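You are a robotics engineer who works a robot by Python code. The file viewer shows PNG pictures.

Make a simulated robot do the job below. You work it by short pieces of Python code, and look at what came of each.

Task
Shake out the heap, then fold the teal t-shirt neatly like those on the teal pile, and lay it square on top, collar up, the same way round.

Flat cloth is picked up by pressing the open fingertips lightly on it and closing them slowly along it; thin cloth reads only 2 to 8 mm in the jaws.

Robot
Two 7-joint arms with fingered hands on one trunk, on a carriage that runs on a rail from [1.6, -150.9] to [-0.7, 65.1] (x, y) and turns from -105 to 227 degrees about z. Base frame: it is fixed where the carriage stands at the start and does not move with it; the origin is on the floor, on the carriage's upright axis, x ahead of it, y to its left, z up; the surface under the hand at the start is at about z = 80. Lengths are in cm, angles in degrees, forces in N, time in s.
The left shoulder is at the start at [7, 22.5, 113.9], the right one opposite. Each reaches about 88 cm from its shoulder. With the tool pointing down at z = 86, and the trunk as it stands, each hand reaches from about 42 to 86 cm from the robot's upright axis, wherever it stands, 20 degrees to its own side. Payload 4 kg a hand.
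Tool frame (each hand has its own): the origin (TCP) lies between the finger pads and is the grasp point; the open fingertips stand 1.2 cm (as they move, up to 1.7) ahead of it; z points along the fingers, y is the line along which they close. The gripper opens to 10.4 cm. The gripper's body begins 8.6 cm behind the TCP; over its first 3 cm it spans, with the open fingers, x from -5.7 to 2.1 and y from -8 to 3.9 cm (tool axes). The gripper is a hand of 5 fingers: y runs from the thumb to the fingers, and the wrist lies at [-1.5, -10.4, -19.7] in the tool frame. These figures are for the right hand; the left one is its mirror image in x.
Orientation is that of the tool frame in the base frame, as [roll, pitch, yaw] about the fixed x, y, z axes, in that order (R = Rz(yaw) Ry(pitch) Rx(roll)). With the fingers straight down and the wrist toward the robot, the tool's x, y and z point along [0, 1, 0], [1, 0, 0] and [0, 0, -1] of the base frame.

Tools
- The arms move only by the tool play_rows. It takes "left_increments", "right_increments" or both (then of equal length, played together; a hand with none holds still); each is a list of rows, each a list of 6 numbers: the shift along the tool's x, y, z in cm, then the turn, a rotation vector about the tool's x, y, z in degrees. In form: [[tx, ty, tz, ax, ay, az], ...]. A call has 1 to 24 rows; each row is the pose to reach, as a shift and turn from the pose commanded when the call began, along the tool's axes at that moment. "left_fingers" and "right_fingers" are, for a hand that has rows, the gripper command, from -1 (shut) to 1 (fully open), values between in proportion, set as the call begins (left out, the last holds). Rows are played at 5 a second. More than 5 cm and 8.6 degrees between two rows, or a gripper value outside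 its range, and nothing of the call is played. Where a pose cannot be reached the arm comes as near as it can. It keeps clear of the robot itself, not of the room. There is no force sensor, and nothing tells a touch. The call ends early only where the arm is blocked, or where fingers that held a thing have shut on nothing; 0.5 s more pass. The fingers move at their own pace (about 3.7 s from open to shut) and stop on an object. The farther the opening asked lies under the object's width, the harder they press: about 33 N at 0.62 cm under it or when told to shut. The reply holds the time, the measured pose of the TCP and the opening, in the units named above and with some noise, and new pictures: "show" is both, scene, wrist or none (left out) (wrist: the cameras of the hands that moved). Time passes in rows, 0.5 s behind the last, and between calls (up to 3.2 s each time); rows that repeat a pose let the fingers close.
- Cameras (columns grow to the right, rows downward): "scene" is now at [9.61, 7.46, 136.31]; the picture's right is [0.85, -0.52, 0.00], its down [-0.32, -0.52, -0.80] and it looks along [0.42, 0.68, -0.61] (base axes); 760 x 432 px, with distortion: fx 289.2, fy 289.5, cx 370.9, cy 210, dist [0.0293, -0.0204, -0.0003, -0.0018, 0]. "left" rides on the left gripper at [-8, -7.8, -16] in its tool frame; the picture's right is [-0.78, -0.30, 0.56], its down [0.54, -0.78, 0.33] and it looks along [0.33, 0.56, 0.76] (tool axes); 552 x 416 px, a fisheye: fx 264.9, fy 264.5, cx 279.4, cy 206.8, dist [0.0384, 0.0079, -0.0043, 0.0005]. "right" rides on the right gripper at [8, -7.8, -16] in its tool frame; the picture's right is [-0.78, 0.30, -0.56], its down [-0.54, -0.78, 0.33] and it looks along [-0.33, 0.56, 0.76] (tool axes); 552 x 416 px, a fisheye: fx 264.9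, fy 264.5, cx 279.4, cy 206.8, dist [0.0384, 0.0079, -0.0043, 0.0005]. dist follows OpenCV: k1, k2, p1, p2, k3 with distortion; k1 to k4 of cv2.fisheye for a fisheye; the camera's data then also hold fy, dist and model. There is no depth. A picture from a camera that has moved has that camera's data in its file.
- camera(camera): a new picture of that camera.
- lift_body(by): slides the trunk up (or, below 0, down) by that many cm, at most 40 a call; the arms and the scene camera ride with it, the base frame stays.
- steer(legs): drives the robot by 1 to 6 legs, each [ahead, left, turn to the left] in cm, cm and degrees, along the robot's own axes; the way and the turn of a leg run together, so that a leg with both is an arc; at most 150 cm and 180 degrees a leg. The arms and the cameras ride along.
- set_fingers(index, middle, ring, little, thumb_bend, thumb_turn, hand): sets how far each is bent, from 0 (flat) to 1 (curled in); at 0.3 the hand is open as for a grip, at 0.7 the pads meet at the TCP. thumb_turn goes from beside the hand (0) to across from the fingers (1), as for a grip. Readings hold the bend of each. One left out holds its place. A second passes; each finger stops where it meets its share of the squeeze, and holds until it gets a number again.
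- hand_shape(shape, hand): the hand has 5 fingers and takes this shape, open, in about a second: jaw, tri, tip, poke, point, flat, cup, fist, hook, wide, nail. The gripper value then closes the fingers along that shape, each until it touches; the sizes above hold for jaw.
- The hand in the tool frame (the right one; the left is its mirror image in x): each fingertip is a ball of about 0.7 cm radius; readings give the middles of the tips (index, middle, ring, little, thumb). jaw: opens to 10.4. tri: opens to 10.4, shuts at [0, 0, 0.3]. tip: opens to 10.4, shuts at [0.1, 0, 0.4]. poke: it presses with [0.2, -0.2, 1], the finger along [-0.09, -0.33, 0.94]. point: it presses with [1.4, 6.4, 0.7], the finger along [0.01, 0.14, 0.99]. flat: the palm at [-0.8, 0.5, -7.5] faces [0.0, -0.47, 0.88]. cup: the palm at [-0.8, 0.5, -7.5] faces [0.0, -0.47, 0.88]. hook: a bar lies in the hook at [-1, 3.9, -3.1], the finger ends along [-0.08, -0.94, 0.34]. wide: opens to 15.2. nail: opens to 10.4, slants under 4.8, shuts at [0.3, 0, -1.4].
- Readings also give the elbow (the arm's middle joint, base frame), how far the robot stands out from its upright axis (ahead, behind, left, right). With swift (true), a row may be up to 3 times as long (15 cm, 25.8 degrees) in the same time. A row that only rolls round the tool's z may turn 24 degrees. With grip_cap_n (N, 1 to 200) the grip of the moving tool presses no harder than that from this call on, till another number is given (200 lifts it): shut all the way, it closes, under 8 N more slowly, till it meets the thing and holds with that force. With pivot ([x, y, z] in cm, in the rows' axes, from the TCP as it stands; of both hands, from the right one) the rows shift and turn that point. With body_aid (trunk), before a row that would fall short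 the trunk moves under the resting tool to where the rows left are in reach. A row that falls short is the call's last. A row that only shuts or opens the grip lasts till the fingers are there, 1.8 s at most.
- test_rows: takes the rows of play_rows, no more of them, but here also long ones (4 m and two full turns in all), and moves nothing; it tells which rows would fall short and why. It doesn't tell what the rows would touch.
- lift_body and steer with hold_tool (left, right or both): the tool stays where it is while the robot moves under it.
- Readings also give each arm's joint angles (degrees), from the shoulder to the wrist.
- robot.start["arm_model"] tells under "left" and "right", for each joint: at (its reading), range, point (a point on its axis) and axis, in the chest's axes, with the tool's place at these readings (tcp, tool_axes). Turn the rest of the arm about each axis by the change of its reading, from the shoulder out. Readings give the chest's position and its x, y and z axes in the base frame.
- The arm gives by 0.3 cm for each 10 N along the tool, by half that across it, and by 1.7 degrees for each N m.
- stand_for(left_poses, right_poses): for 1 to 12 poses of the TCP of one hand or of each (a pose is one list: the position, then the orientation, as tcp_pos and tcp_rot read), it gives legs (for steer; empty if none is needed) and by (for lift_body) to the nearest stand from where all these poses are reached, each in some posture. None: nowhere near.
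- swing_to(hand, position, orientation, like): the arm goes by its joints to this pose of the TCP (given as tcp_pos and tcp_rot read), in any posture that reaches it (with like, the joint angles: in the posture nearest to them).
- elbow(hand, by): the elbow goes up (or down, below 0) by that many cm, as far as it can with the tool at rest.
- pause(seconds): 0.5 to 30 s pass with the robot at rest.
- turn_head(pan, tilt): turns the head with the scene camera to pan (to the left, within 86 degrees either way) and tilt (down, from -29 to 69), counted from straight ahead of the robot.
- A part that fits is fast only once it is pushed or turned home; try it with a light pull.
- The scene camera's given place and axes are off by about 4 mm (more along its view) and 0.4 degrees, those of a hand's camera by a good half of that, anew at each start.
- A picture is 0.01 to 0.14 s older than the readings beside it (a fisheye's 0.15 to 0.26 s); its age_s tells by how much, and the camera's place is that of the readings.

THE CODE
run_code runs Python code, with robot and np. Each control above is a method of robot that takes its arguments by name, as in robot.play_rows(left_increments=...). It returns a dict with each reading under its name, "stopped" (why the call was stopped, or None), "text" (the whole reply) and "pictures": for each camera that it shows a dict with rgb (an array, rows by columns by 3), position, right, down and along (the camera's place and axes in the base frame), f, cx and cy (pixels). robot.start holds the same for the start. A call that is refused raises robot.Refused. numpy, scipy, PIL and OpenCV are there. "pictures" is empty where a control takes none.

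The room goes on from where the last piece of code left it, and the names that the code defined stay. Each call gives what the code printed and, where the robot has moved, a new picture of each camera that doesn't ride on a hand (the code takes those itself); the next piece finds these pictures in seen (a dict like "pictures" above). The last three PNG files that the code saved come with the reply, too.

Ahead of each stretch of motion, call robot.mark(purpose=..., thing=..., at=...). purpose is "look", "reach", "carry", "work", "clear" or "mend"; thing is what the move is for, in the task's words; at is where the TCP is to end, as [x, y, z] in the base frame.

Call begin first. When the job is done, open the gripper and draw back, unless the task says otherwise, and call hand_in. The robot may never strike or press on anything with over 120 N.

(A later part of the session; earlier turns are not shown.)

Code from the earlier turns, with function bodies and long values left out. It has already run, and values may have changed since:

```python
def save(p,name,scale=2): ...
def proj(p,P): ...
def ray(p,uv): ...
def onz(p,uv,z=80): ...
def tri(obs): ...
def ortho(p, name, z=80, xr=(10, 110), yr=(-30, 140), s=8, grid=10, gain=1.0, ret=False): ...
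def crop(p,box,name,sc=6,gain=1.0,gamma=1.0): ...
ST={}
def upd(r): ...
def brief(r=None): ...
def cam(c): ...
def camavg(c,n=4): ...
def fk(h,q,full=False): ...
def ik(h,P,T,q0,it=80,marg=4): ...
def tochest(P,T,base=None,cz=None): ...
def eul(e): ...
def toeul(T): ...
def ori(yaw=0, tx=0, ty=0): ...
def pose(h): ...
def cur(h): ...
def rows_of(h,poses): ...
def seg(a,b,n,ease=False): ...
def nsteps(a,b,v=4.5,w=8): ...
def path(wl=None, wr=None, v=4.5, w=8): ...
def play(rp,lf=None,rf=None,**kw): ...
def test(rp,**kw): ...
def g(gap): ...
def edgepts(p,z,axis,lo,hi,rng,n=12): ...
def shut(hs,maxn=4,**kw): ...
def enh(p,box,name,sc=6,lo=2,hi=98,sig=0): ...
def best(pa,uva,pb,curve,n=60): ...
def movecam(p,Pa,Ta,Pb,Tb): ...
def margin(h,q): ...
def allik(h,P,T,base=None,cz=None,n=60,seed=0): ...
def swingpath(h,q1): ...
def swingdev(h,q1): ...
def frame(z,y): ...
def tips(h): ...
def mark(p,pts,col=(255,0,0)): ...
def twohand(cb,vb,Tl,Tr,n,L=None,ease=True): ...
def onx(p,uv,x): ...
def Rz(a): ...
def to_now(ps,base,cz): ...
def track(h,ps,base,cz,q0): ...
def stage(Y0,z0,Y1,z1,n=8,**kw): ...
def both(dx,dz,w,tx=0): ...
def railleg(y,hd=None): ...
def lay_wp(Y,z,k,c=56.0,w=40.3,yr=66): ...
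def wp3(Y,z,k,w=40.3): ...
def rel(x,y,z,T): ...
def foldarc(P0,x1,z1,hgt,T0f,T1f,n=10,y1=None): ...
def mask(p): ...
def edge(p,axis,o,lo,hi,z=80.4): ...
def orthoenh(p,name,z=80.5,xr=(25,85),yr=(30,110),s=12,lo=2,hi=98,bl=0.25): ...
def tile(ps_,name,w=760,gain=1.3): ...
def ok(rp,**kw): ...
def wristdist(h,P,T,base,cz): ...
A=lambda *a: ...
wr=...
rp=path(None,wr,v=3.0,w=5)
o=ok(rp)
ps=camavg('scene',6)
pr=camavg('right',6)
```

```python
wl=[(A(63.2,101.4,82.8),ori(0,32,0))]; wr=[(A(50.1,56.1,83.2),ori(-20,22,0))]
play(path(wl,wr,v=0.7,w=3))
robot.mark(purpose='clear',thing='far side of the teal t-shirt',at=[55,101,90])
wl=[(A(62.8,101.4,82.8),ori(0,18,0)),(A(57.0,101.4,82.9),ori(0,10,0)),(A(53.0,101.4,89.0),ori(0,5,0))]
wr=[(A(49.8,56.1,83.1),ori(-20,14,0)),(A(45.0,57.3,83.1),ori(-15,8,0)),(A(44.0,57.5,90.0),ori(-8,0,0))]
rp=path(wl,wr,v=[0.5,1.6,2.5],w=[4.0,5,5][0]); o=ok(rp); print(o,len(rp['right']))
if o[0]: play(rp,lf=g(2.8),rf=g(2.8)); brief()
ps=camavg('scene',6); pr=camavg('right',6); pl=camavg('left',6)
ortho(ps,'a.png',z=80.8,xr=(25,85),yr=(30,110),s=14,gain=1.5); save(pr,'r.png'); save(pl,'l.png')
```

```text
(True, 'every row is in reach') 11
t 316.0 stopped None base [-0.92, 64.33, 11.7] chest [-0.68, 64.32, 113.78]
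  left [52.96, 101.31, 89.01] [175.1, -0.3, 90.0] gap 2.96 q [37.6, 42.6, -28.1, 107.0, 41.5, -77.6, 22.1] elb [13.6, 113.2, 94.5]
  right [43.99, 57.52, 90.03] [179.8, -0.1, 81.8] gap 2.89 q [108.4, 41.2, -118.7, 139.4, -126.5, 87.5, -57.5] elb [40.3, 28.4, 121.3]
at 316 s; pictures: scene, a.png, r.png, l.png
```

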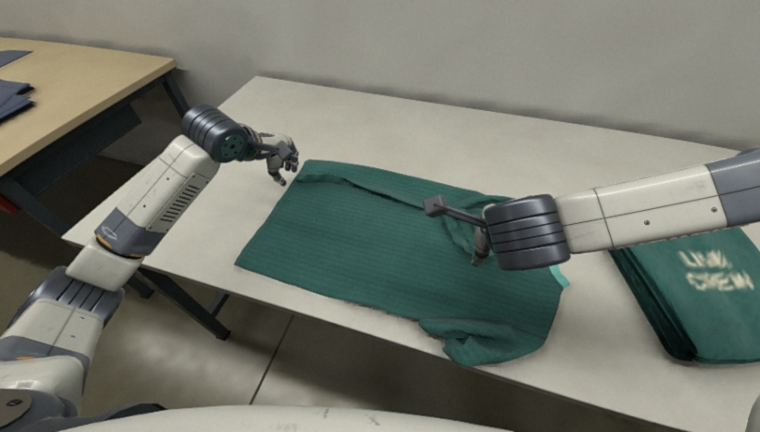

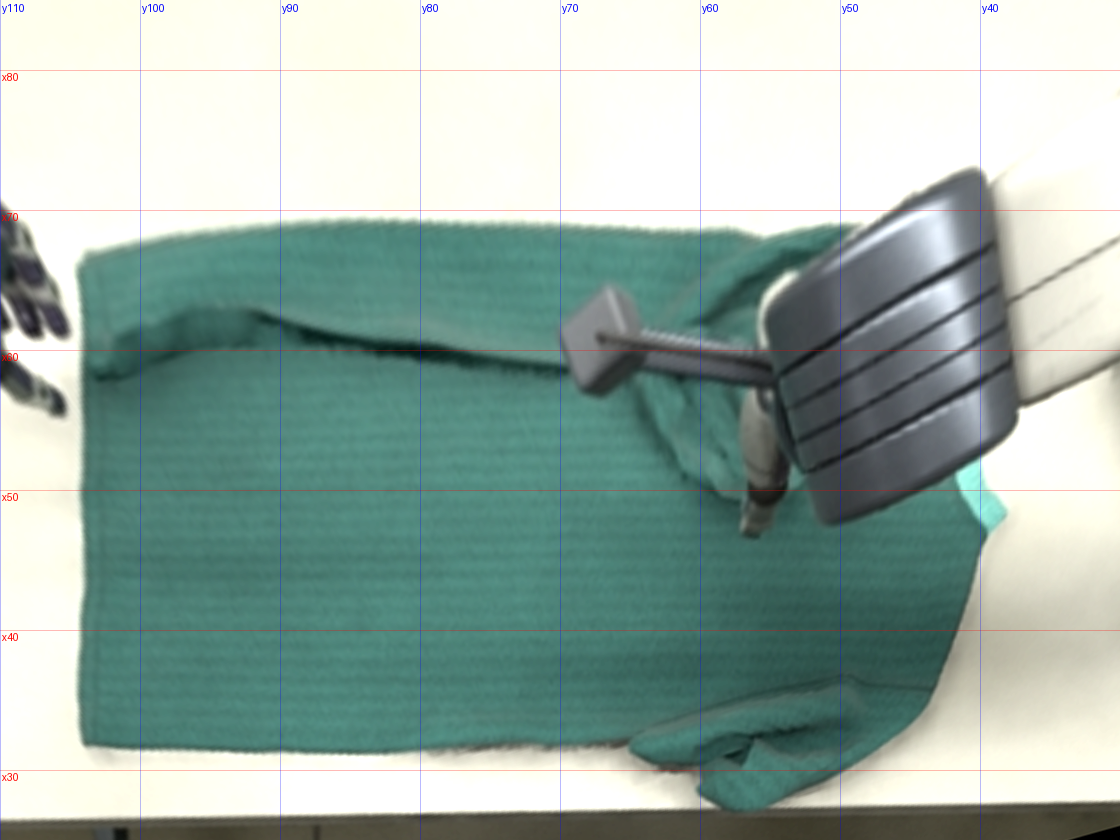

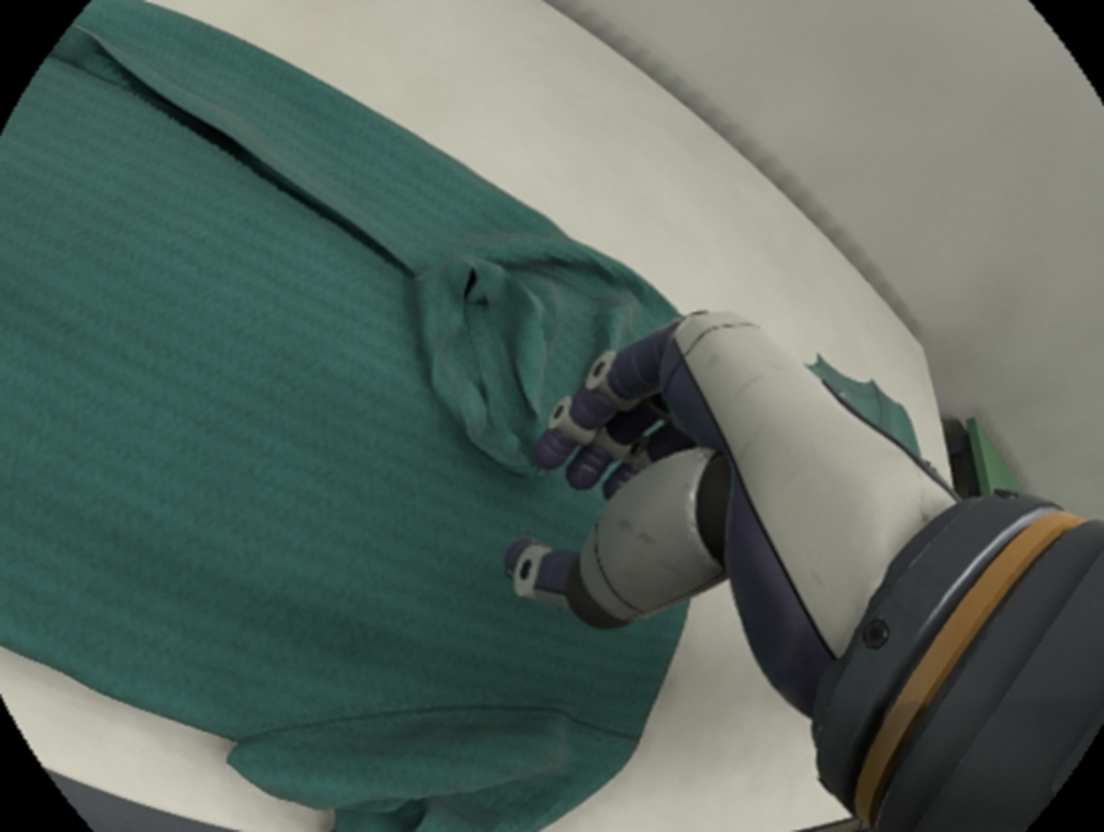

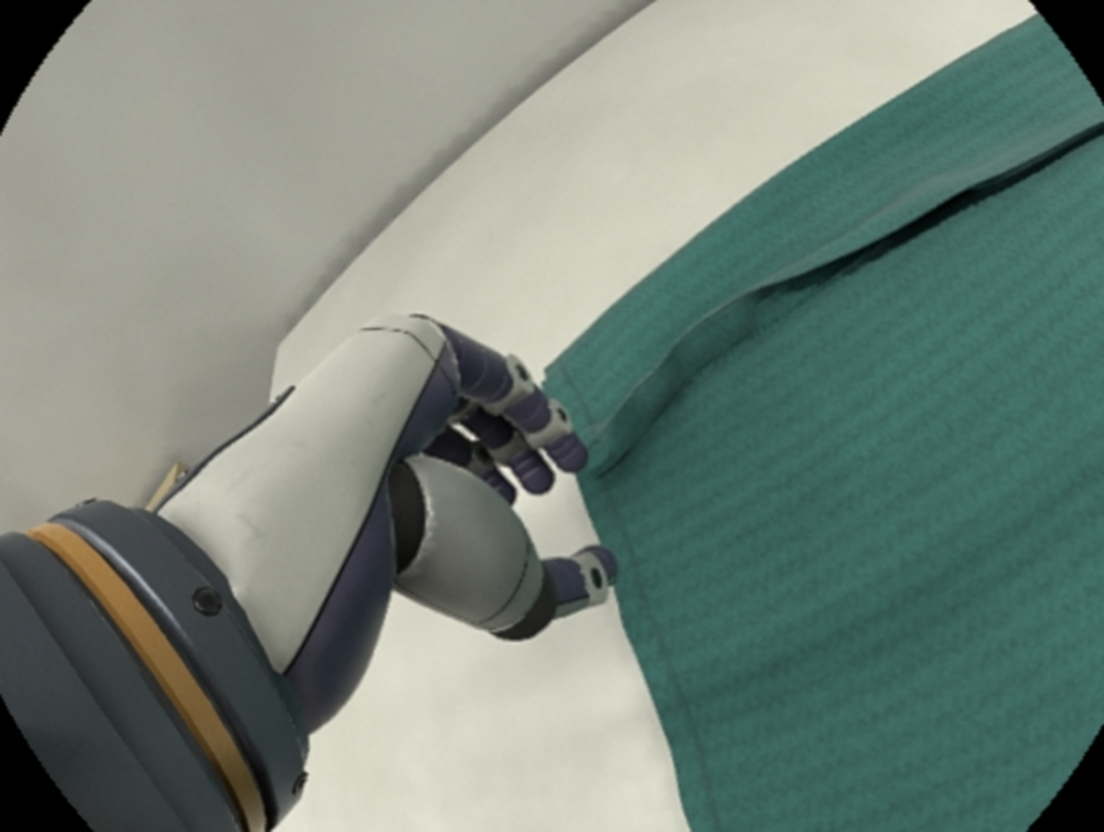

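```python
ps=camavg('scene',10); pr=camavg('right',10); pl=camavg('left',8); R29=pr; S29=ps; L29=pl
ortho(pr,'b.png',z=81.8,xr=(44,74),yr=(40,80),s=32,gain=2.1,grid=2)
crop(pr,(190,100,340,250),'a.png',7,gain=2.3)
ortho(pl,'c.png',z=80.8,xr=(45,75),yr=(65,110),s=26,gain=1.8,grid=5)
```

```text
at 316 s; pictures: b.png, a.png, c.png
```

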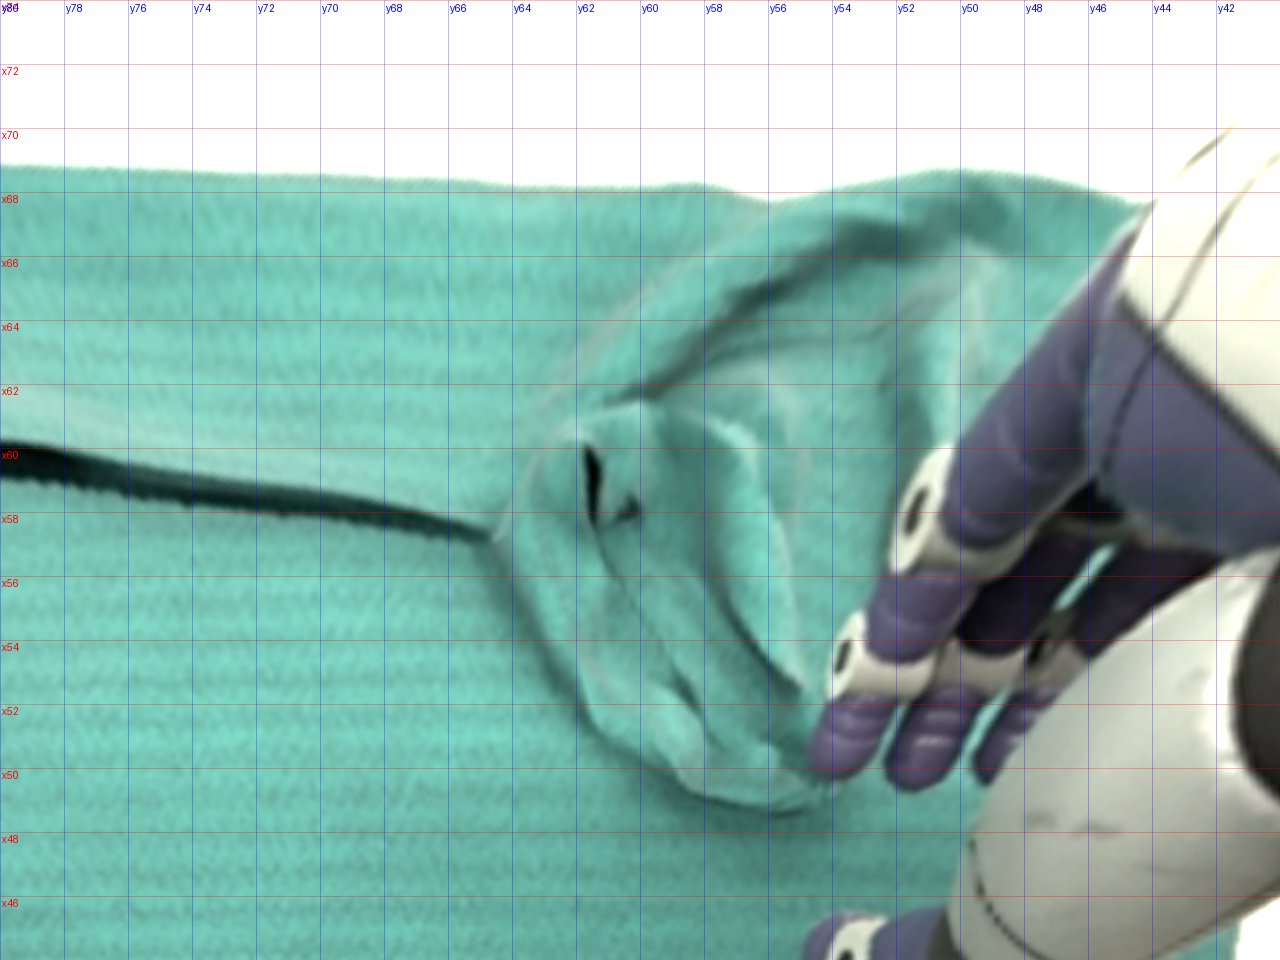

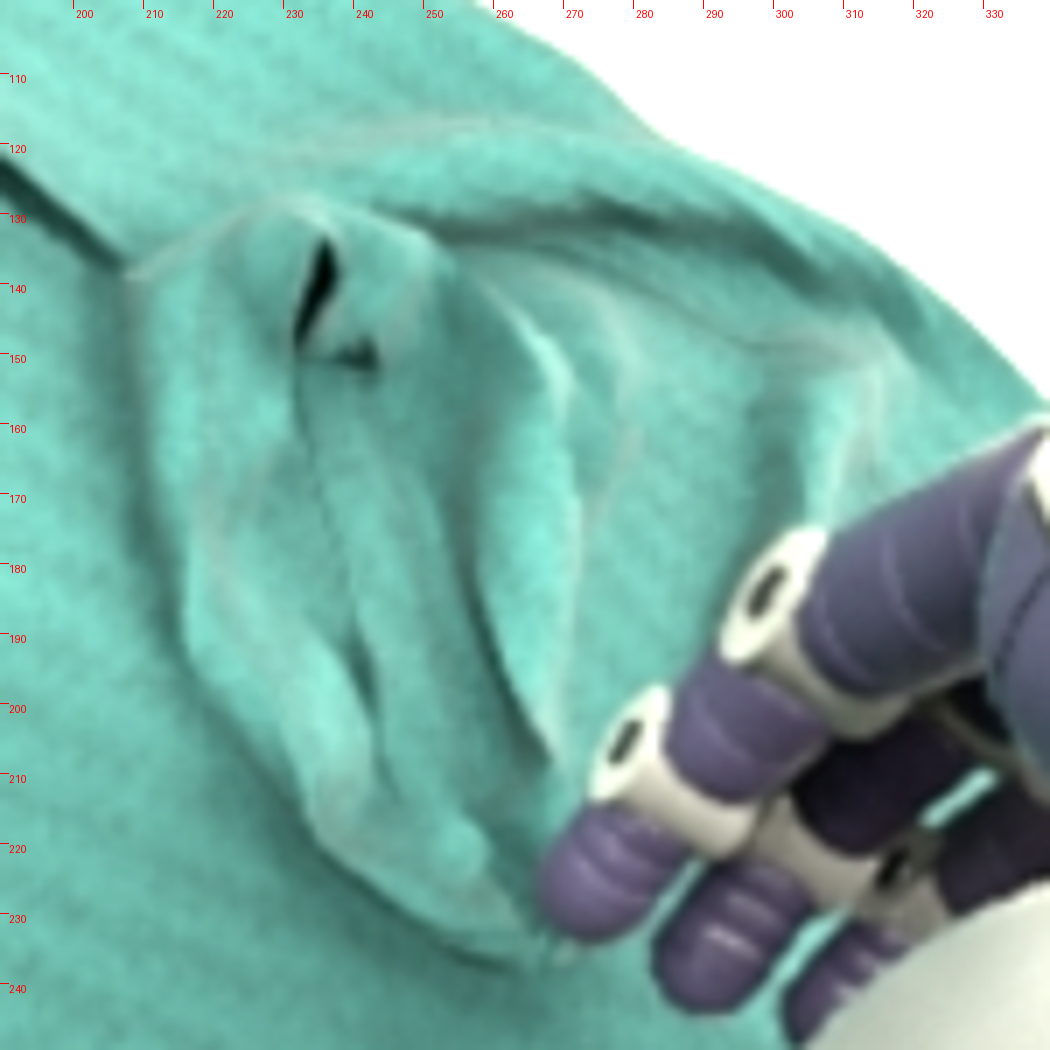

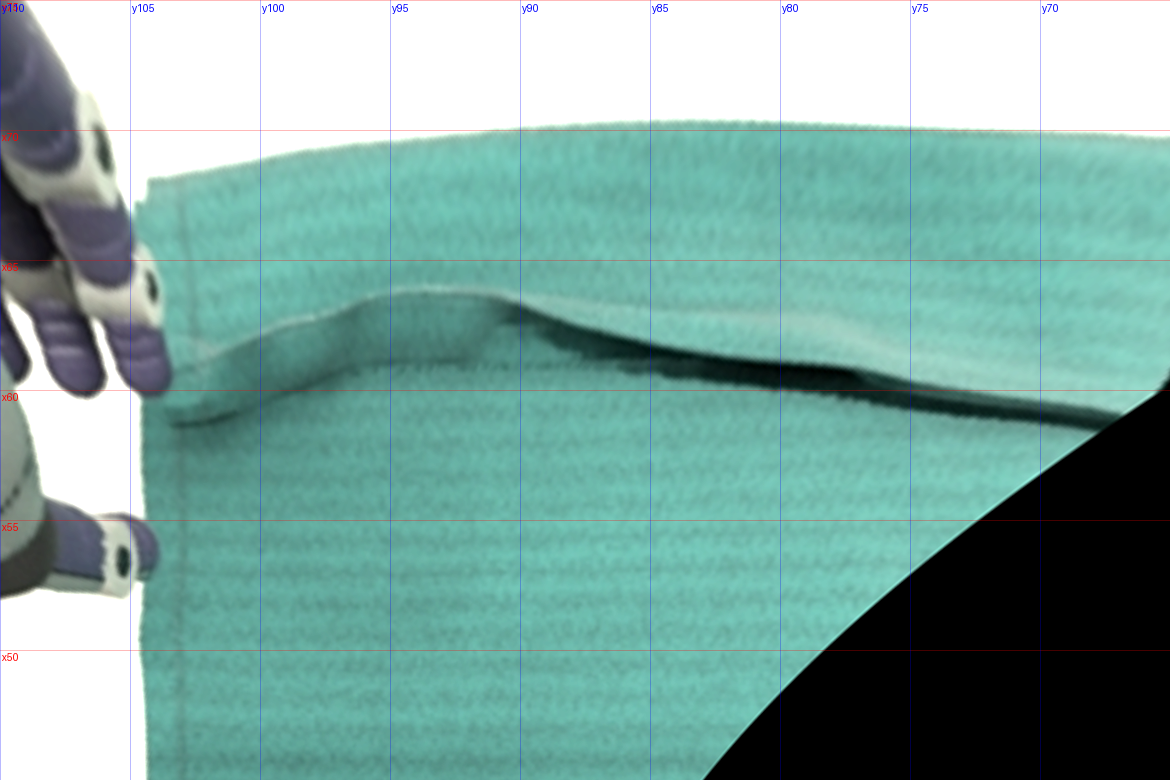

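```python
robot.mark(purpose='reach',thing='turned-back corner of the far sleeve',at=[59.3,61.5,87])
for yaw in(-50,-40,-30):
    print(yaw,ok(path(None,[(A(59.3,61.5,87.5),ori(yaw,0,0)),(A(59.3,61.5,82.5),ori(yaw,0,0)),(A(56,64.5,86.5),ori(yaw,10,0)),(A(52.5,68,83),ori(yaw,20,0))],v=3,w=7)))
rp=path(None,[(A(59.0,61.5,87.5),ori(-40,0,0))],v=3.0,w=7); o=ok(rp)
if o[0]: play(rp,rf=g(3.4)); brief()
pr=camavg('right',10); R30=pr
crop(pr,(150,170,360,380),'a.png',5,gain=2.2); ortho(pr,'b.png',z=81.8,xr=(44,74),yr=(40,80),s=32,gain=2.1,grid=2)
```

```text
-50 (True, 'every row is in reach')
-40 (True, 'every row is in reach')
-30 (True, 'every row is in reach')
t 317.6 stopped None base [-0.92, 64.33, 11.7] chest [-0.7, 64.32, 113.78]
  left [52.96, 101.31, 89.04] [175.0, -0.3, 90.0] gap 2.96 q [37.6, 42.6, -28.1, 107.0, 41.5, -77.6, 22.1] elb [13.6, 113.2, 94.5]
  right [58.97, 61.5, 87.54] [-179.9, -0.1, 49.7] gap 3.19 q [99.6, 25.4, -113.6, 98.6, -114.4, 91.2, -52.2] elb [44.0, 37.5, 118.2]
at 318 s; pictures: scene, a.png, b.png
```

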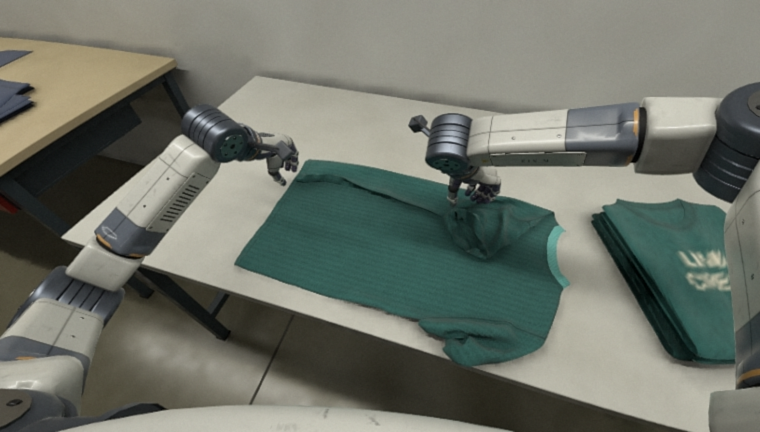

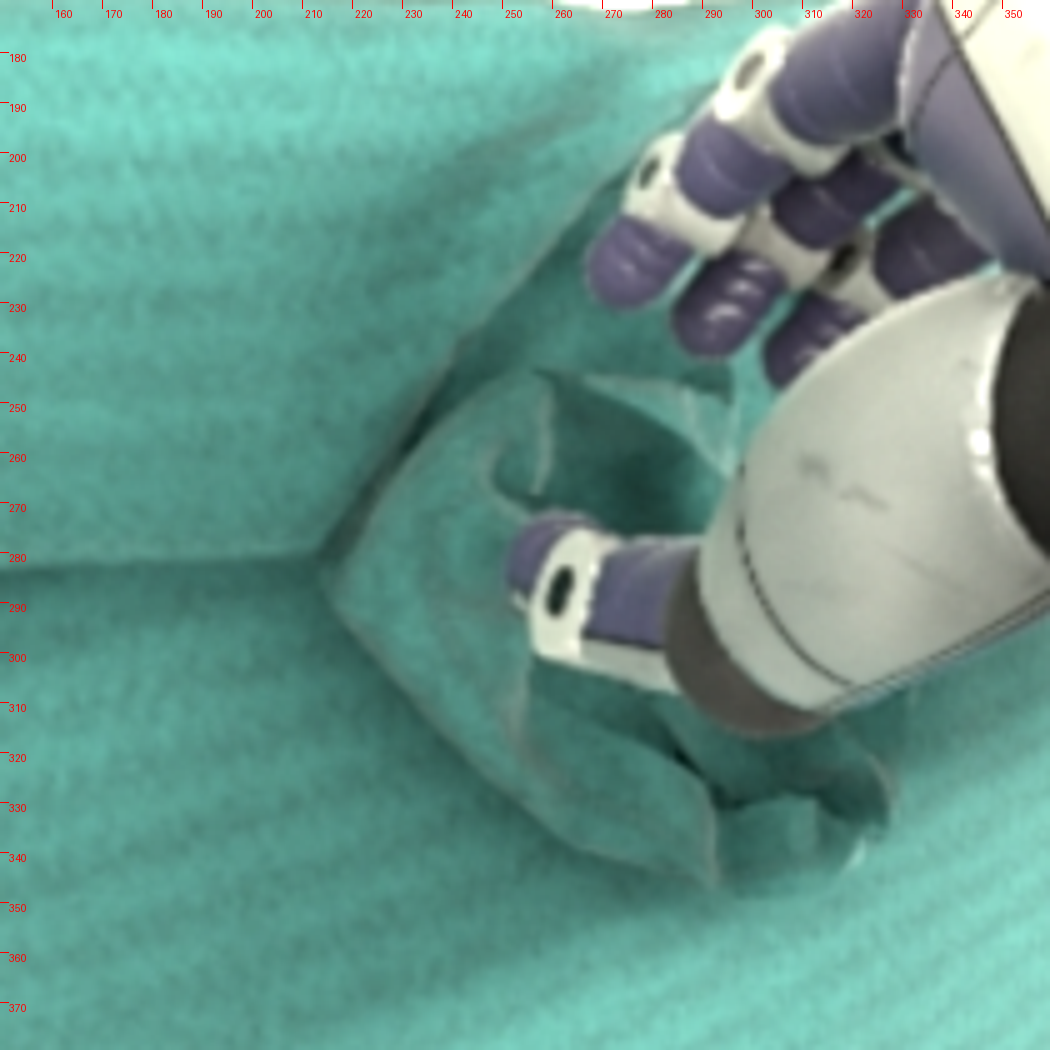

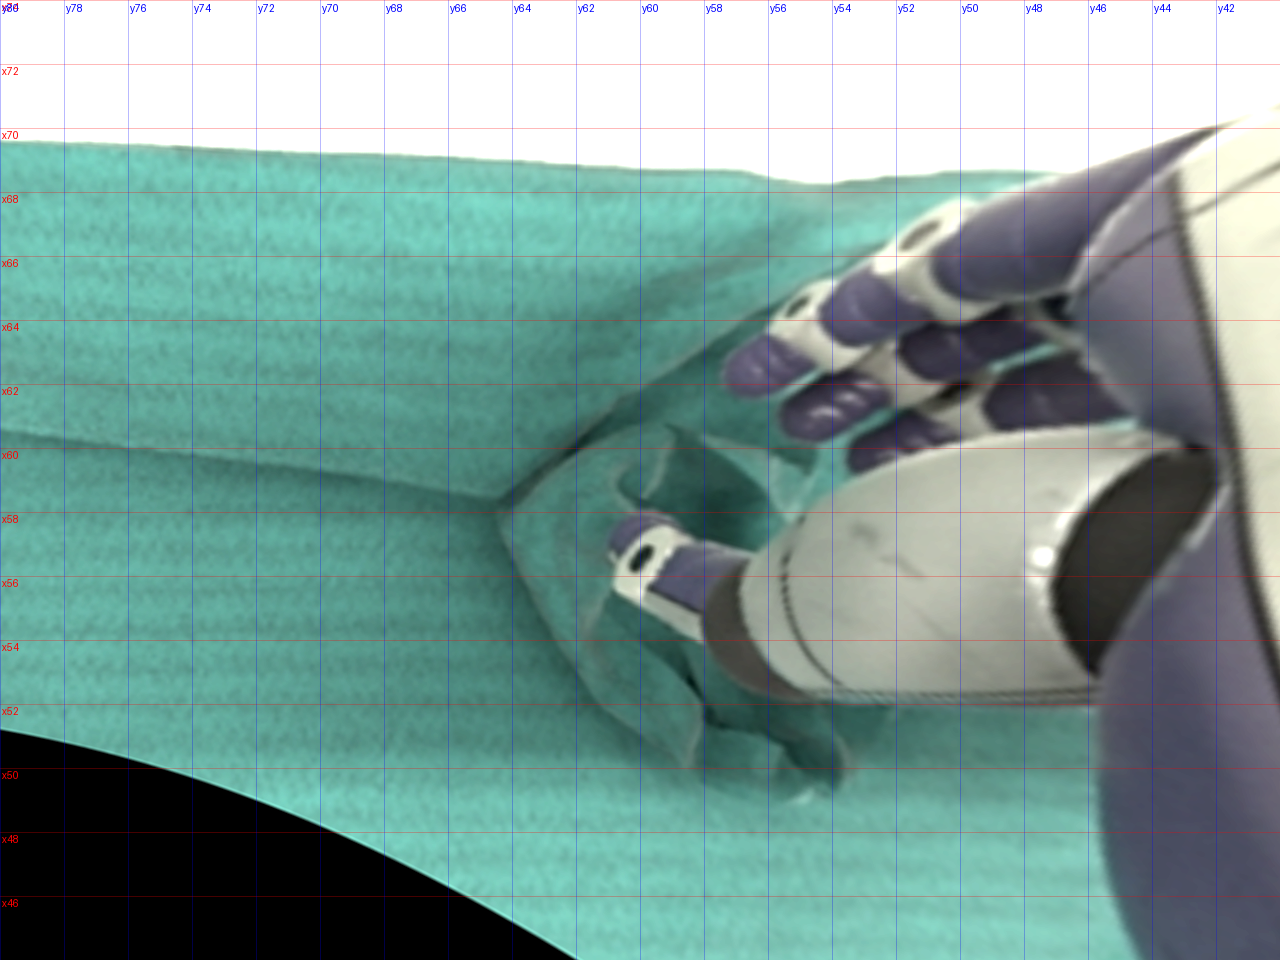

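```python
Tq=ori(-42,-10,0); nn=np.array([np.cos(np.radians(-42)),np.sin(np.radians(-42)),0])
G0=A(59.9,60.5,83.05)
play(path(None,[(G0+[0,0,2],Tq),(G0,Tq)],v=[1.5,1.0],w=5)); print(tips('right').round(2))
pr=camavg('right',4); crop(pr,(170,170,380,380),'b.png',5,gain=2.0)
rp={'right':[(G0-nn*0.17*min(i,7)+[0,0,-0.07*min(i,7)],Tq) for i in range(1,9)]}
play(rp,rf=-1); brief(); print(ST['right_fingertips'],ST['right_bend'])
pr=camavg('right',4); crop(pr,(170,170,380,380),'a.png',5,gain=2.0)
```

```text
[[61.95 59.37 82.18]
 [60.84 58.08 82.23]
 [59.8  56.68 82.6 ]
 [59.15 55.54 83.83]
 [57.99 62.15 83.23]]
t 321.3 stopped None base [-0.92, 64.33, 11.7] chest [-0.7, 64.32, 113.73]
  left [52.95, 101.31, 89.03] [175.0, -0.3, 90.0] gap 2.96 q [37.6, 42.7, -28.0, 107.0, 41.5, -77.7, 22.1] elb [13.6, 113.2, 94.5]
  right [59.02, 61.33, 82.52] [-170.2, 0.0, 47.9] gap 0.0 q [94.5, 27.5, -113.5, 93.6, -110.9, 83.0, -55.3] elb [44.0, 36.4, 115.4]
[[0.61, -0.21, 0.24], [-1.11, 0.44, 0.47], [-2.88, -0.02, 0.05], [-4.29, 0.2, -1.28], [-0.12, -0.32, 0.09]] [0.72, 0.7, 0.71, 0.72, 0.73, 1.0]
at 322 s; pictures: scene, b.png, a.png
```

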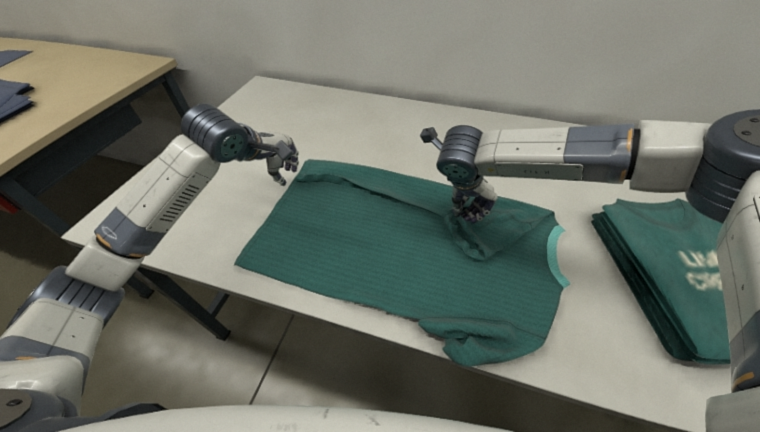

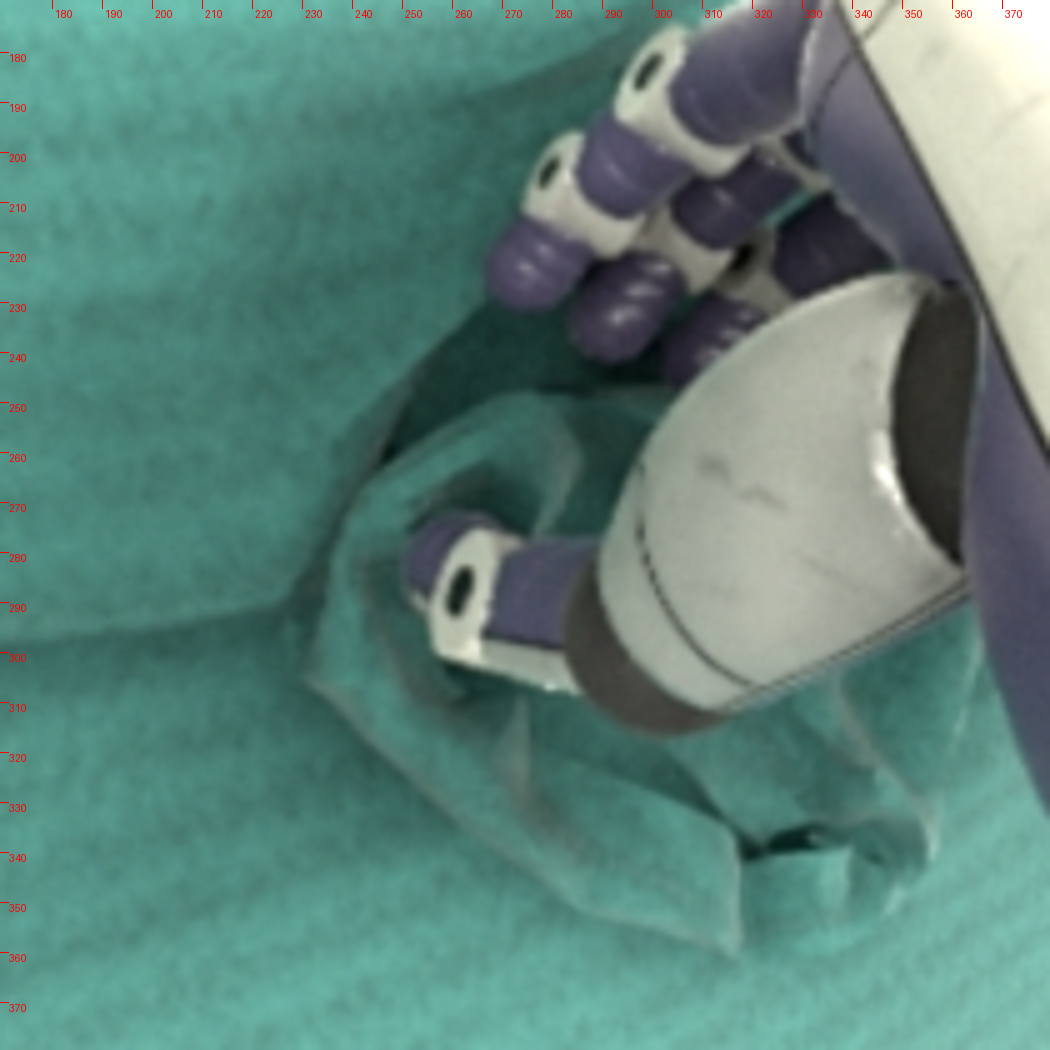

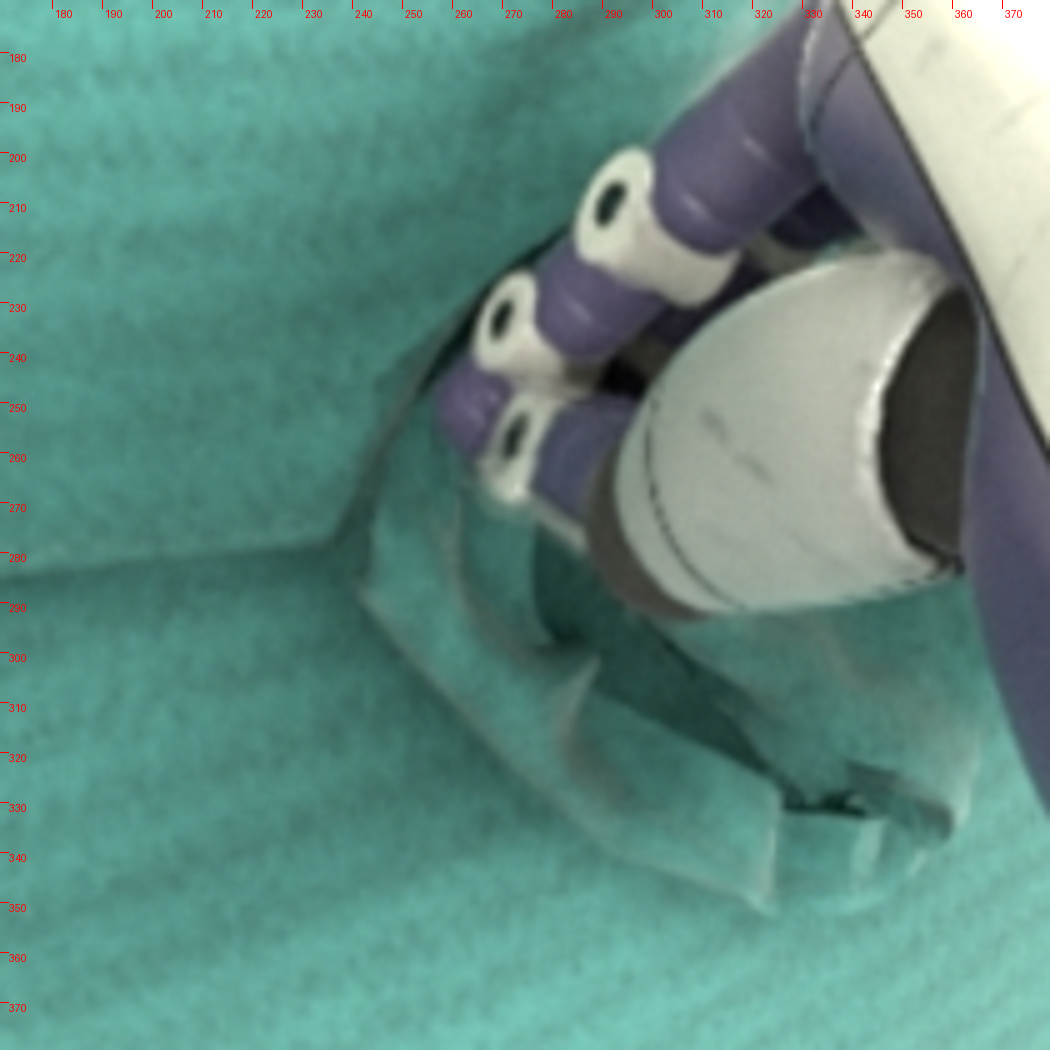

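```python
robot.mark(purpose='work',thing='turn out the far sleeve corner',at=[53.3,66.8,83])
wr=[(A(58.0,62.3,86.0),ori(-42,-3,0)),(A(55.3,65.0,86.2),ori(-42,8,0)),(A(53.3,66.8,83.2),ori(-42,18,0))]
rp=path(None,wr,v=1.6,w=5); o=ok(rp); print(o)
if o[0]: play(rp); brief(); print(ST['right_fingertips'])
ps=camavg('scene',6); pr=camavg('right',6)
ortho(pr,'b.png',z=81.5,xr=(44,74),yr=(40,80),s=32,gain=2.1,grid=2); save(pr,'r.png'); crop(ps,(400,160,580,300),'s.png',7,gain=1.7)
```

```text
(True, 'every row is in reach')
t 323.9 stopped None base [-0.92, 64.33, 11.7] chest [-0.69, 64.37, 113.74]
  left [52.96, 101.35, 89.02] [175.0, -0.3, 90.0] gap 2.96 q [37.6, 42.6, -28.1, 107.0, 41.5, -77.7, 22.1] elb [13.6, 113.2, 94.5]
  right [53.33, 66.87, 83.22] [161.9, 0.2, 47.9] gap 0.0 q [94.1, 5.5, -121.1, 97.2, -119.2, 106.2, -31.4] elb [44.4, 49.2, 115.2]
[[0.59, -0.21, 0.31], [-1.18, 0.67, 0.74], [-2.88, -0.02, 0.05], [-4.29, 0.2, -1.28], [-0.24, -0.04, 0.11]]
at 324 s; pictures: scene, b.png, r.png, s.png
```

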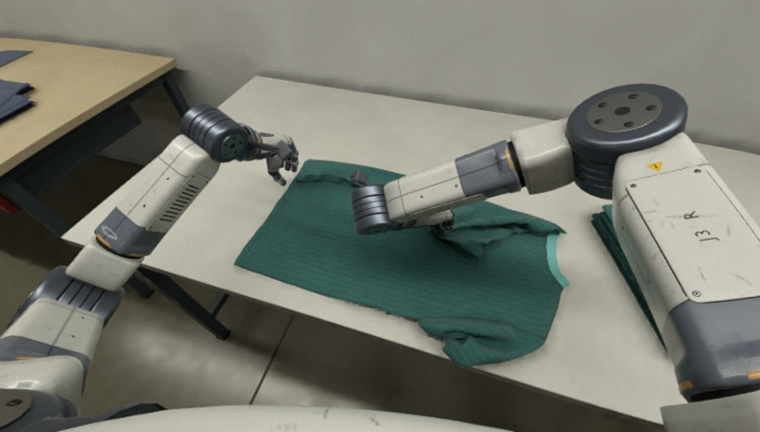

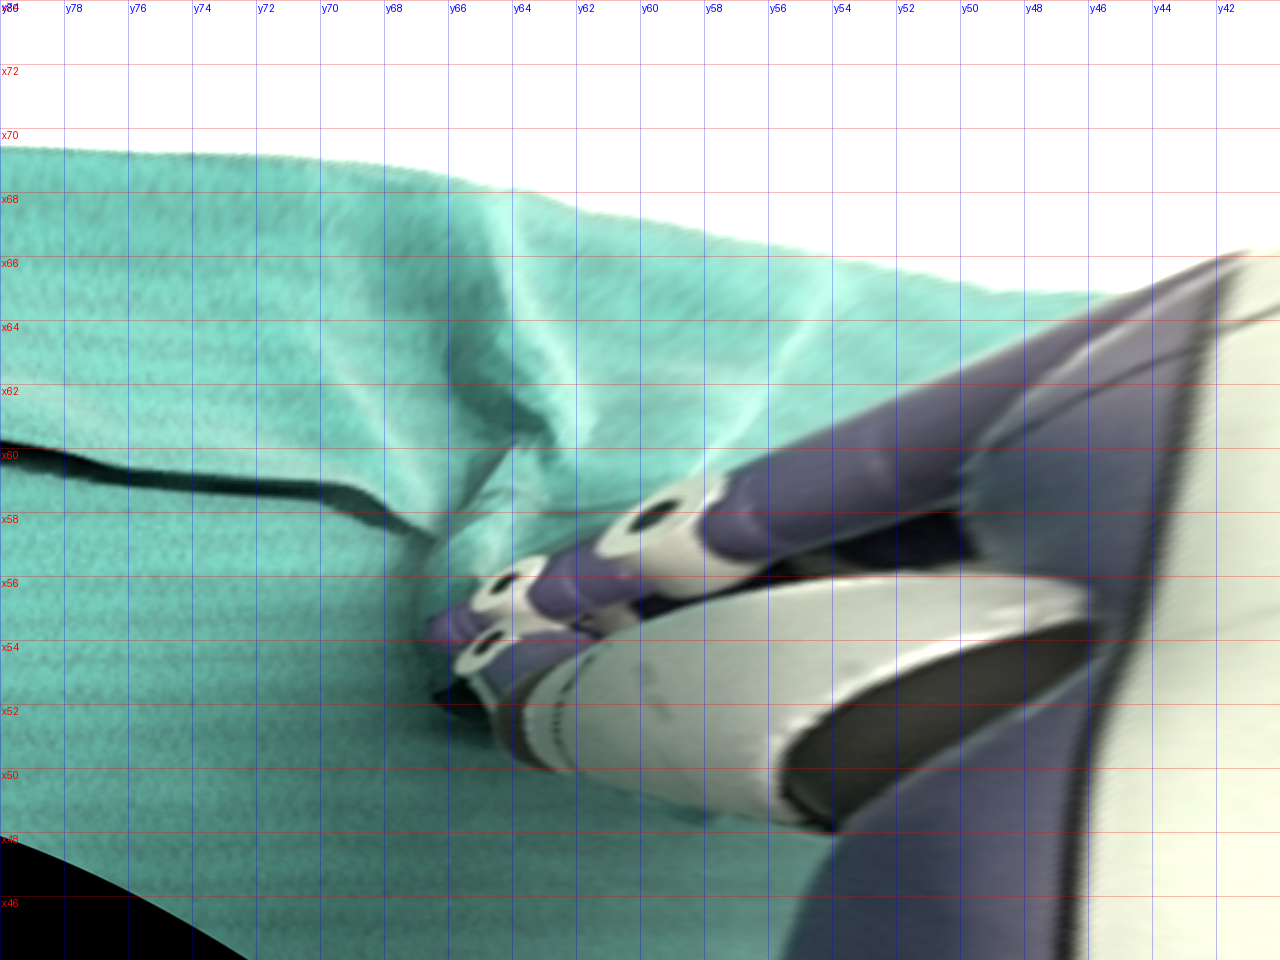

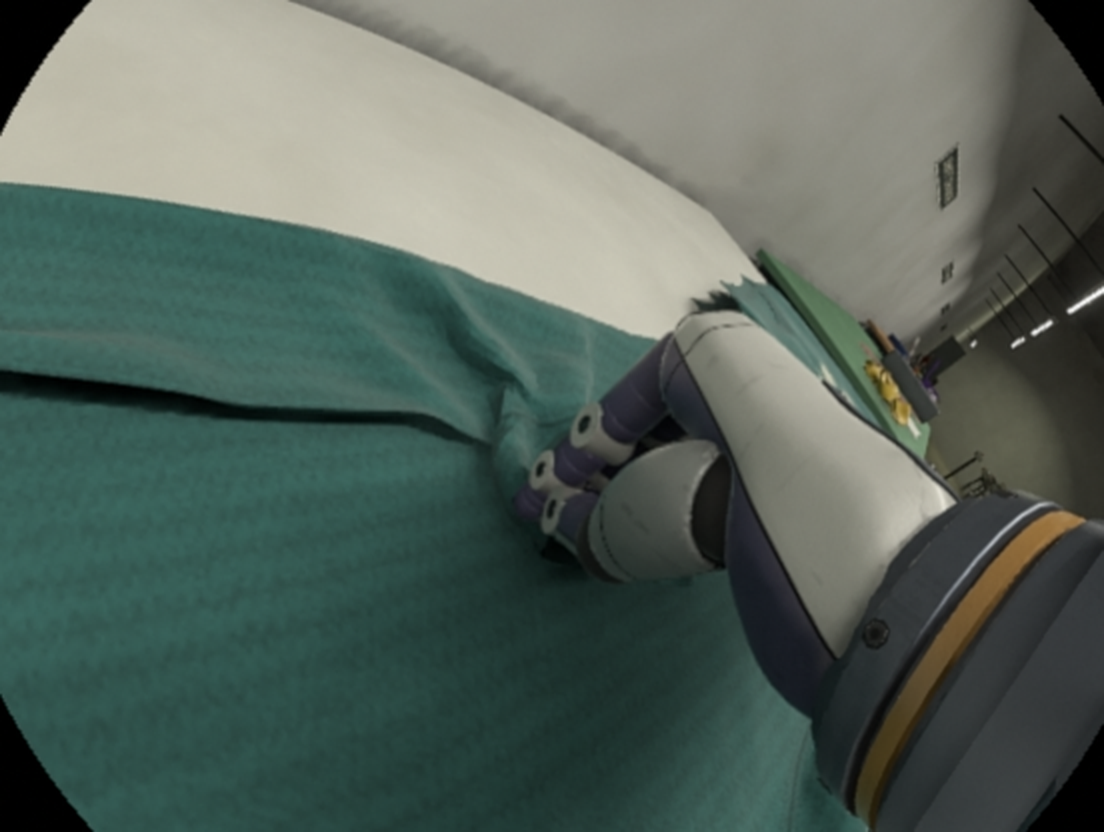

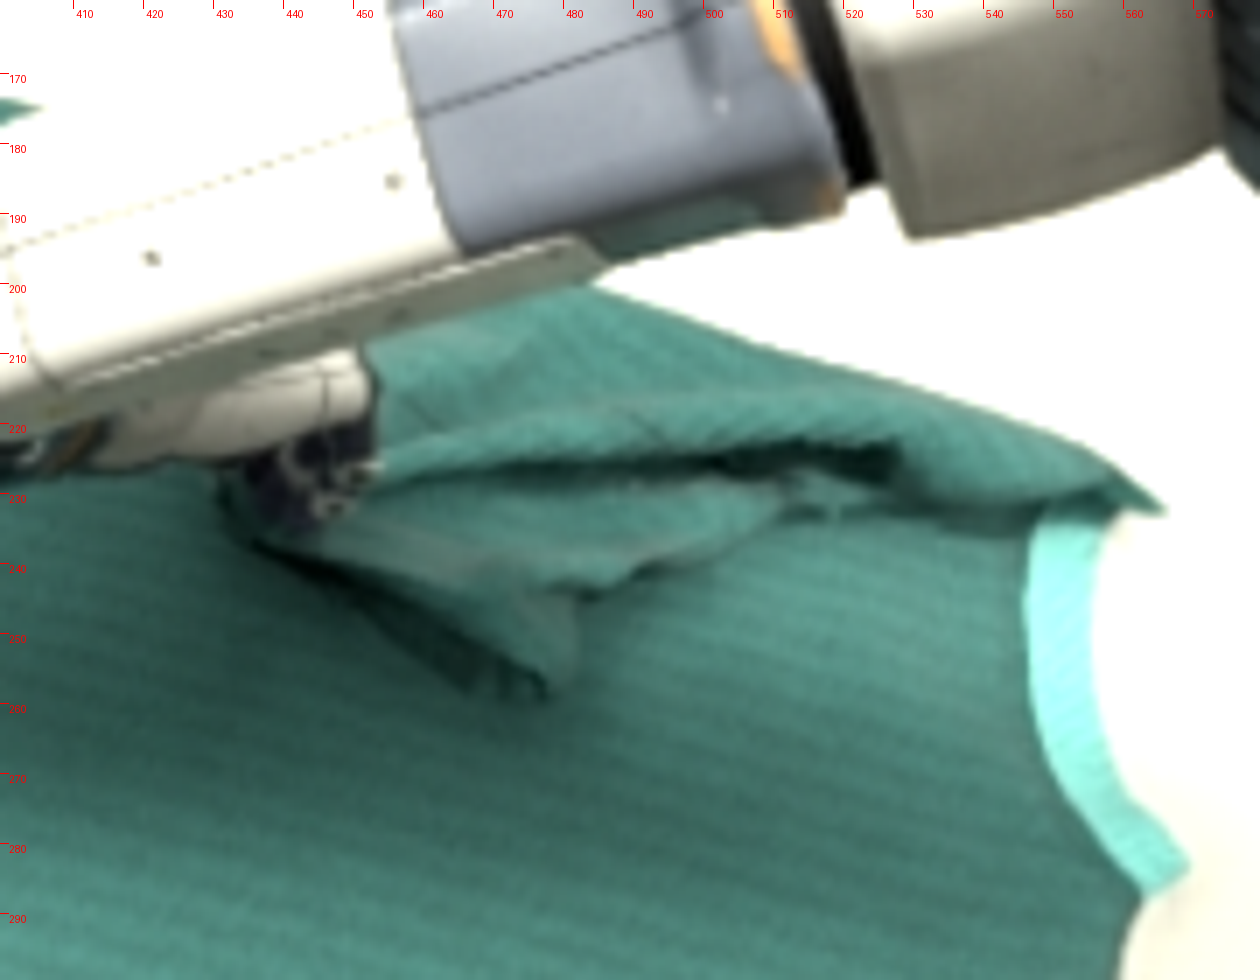

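```python
robot.mark(purpose='mend',thing='crease at the far shoulder',at=[59,47,89])
P,T=cur('right')
play({'right':[(P,T),(P,ori(-42,14,0)),(P+[-0.2,0.2,0.4],ori(-42,10,0)),(P+[-0.4,0.4,1.6],ori(-42,6,0))]},rf=g(3.4))
rp=path(None,[(A(53.5,65.5,89.0),ori(-36,2,0)),(A(59.0,46.0,90.5),ori(-25,0,0))],v=3.5,w=6); o=ok(rp); print(o)
if o[0]: play(rp); brief()
ps=camavg('scene',8); pr=camavg('right',8); R31=pr; S31=ps
ortho(pr,'b.png',z=81.5,xr=(44,74),yr=(34,74),s=32,gain=2.1,grid=2); ortho(ps,'a.png',z=81.5,xr=(44,74),yr=(34,74),s=32,gain=1.8,grid=2); save(pr,'r.png')
```

```text
(True, 'every row is in reach')
t 328.3 stopped None base [-0.92, 64.33, 11.7] chest [-0.69, 64.36, 113.83]
  left [52.96, 101.34, 89.03] [175.1, -0.2, 90.0] gap 2.96 q [37.5, 42.6, -28.1, 107.0, 41.5, -77.6, 22.1] elb [13.6, 113.2, 94.6]
  right [58.99, 46.03, 90.58] [179.9, 0.1, 64.8] gap 3.41 q [109.8, 55.3, -120.9, 115.5, -123.9, 78.1, -76.3] elb [35.8, 21.4, 119.9]
at 328 s; pictures: scene, b.png, a.png, r.png
```

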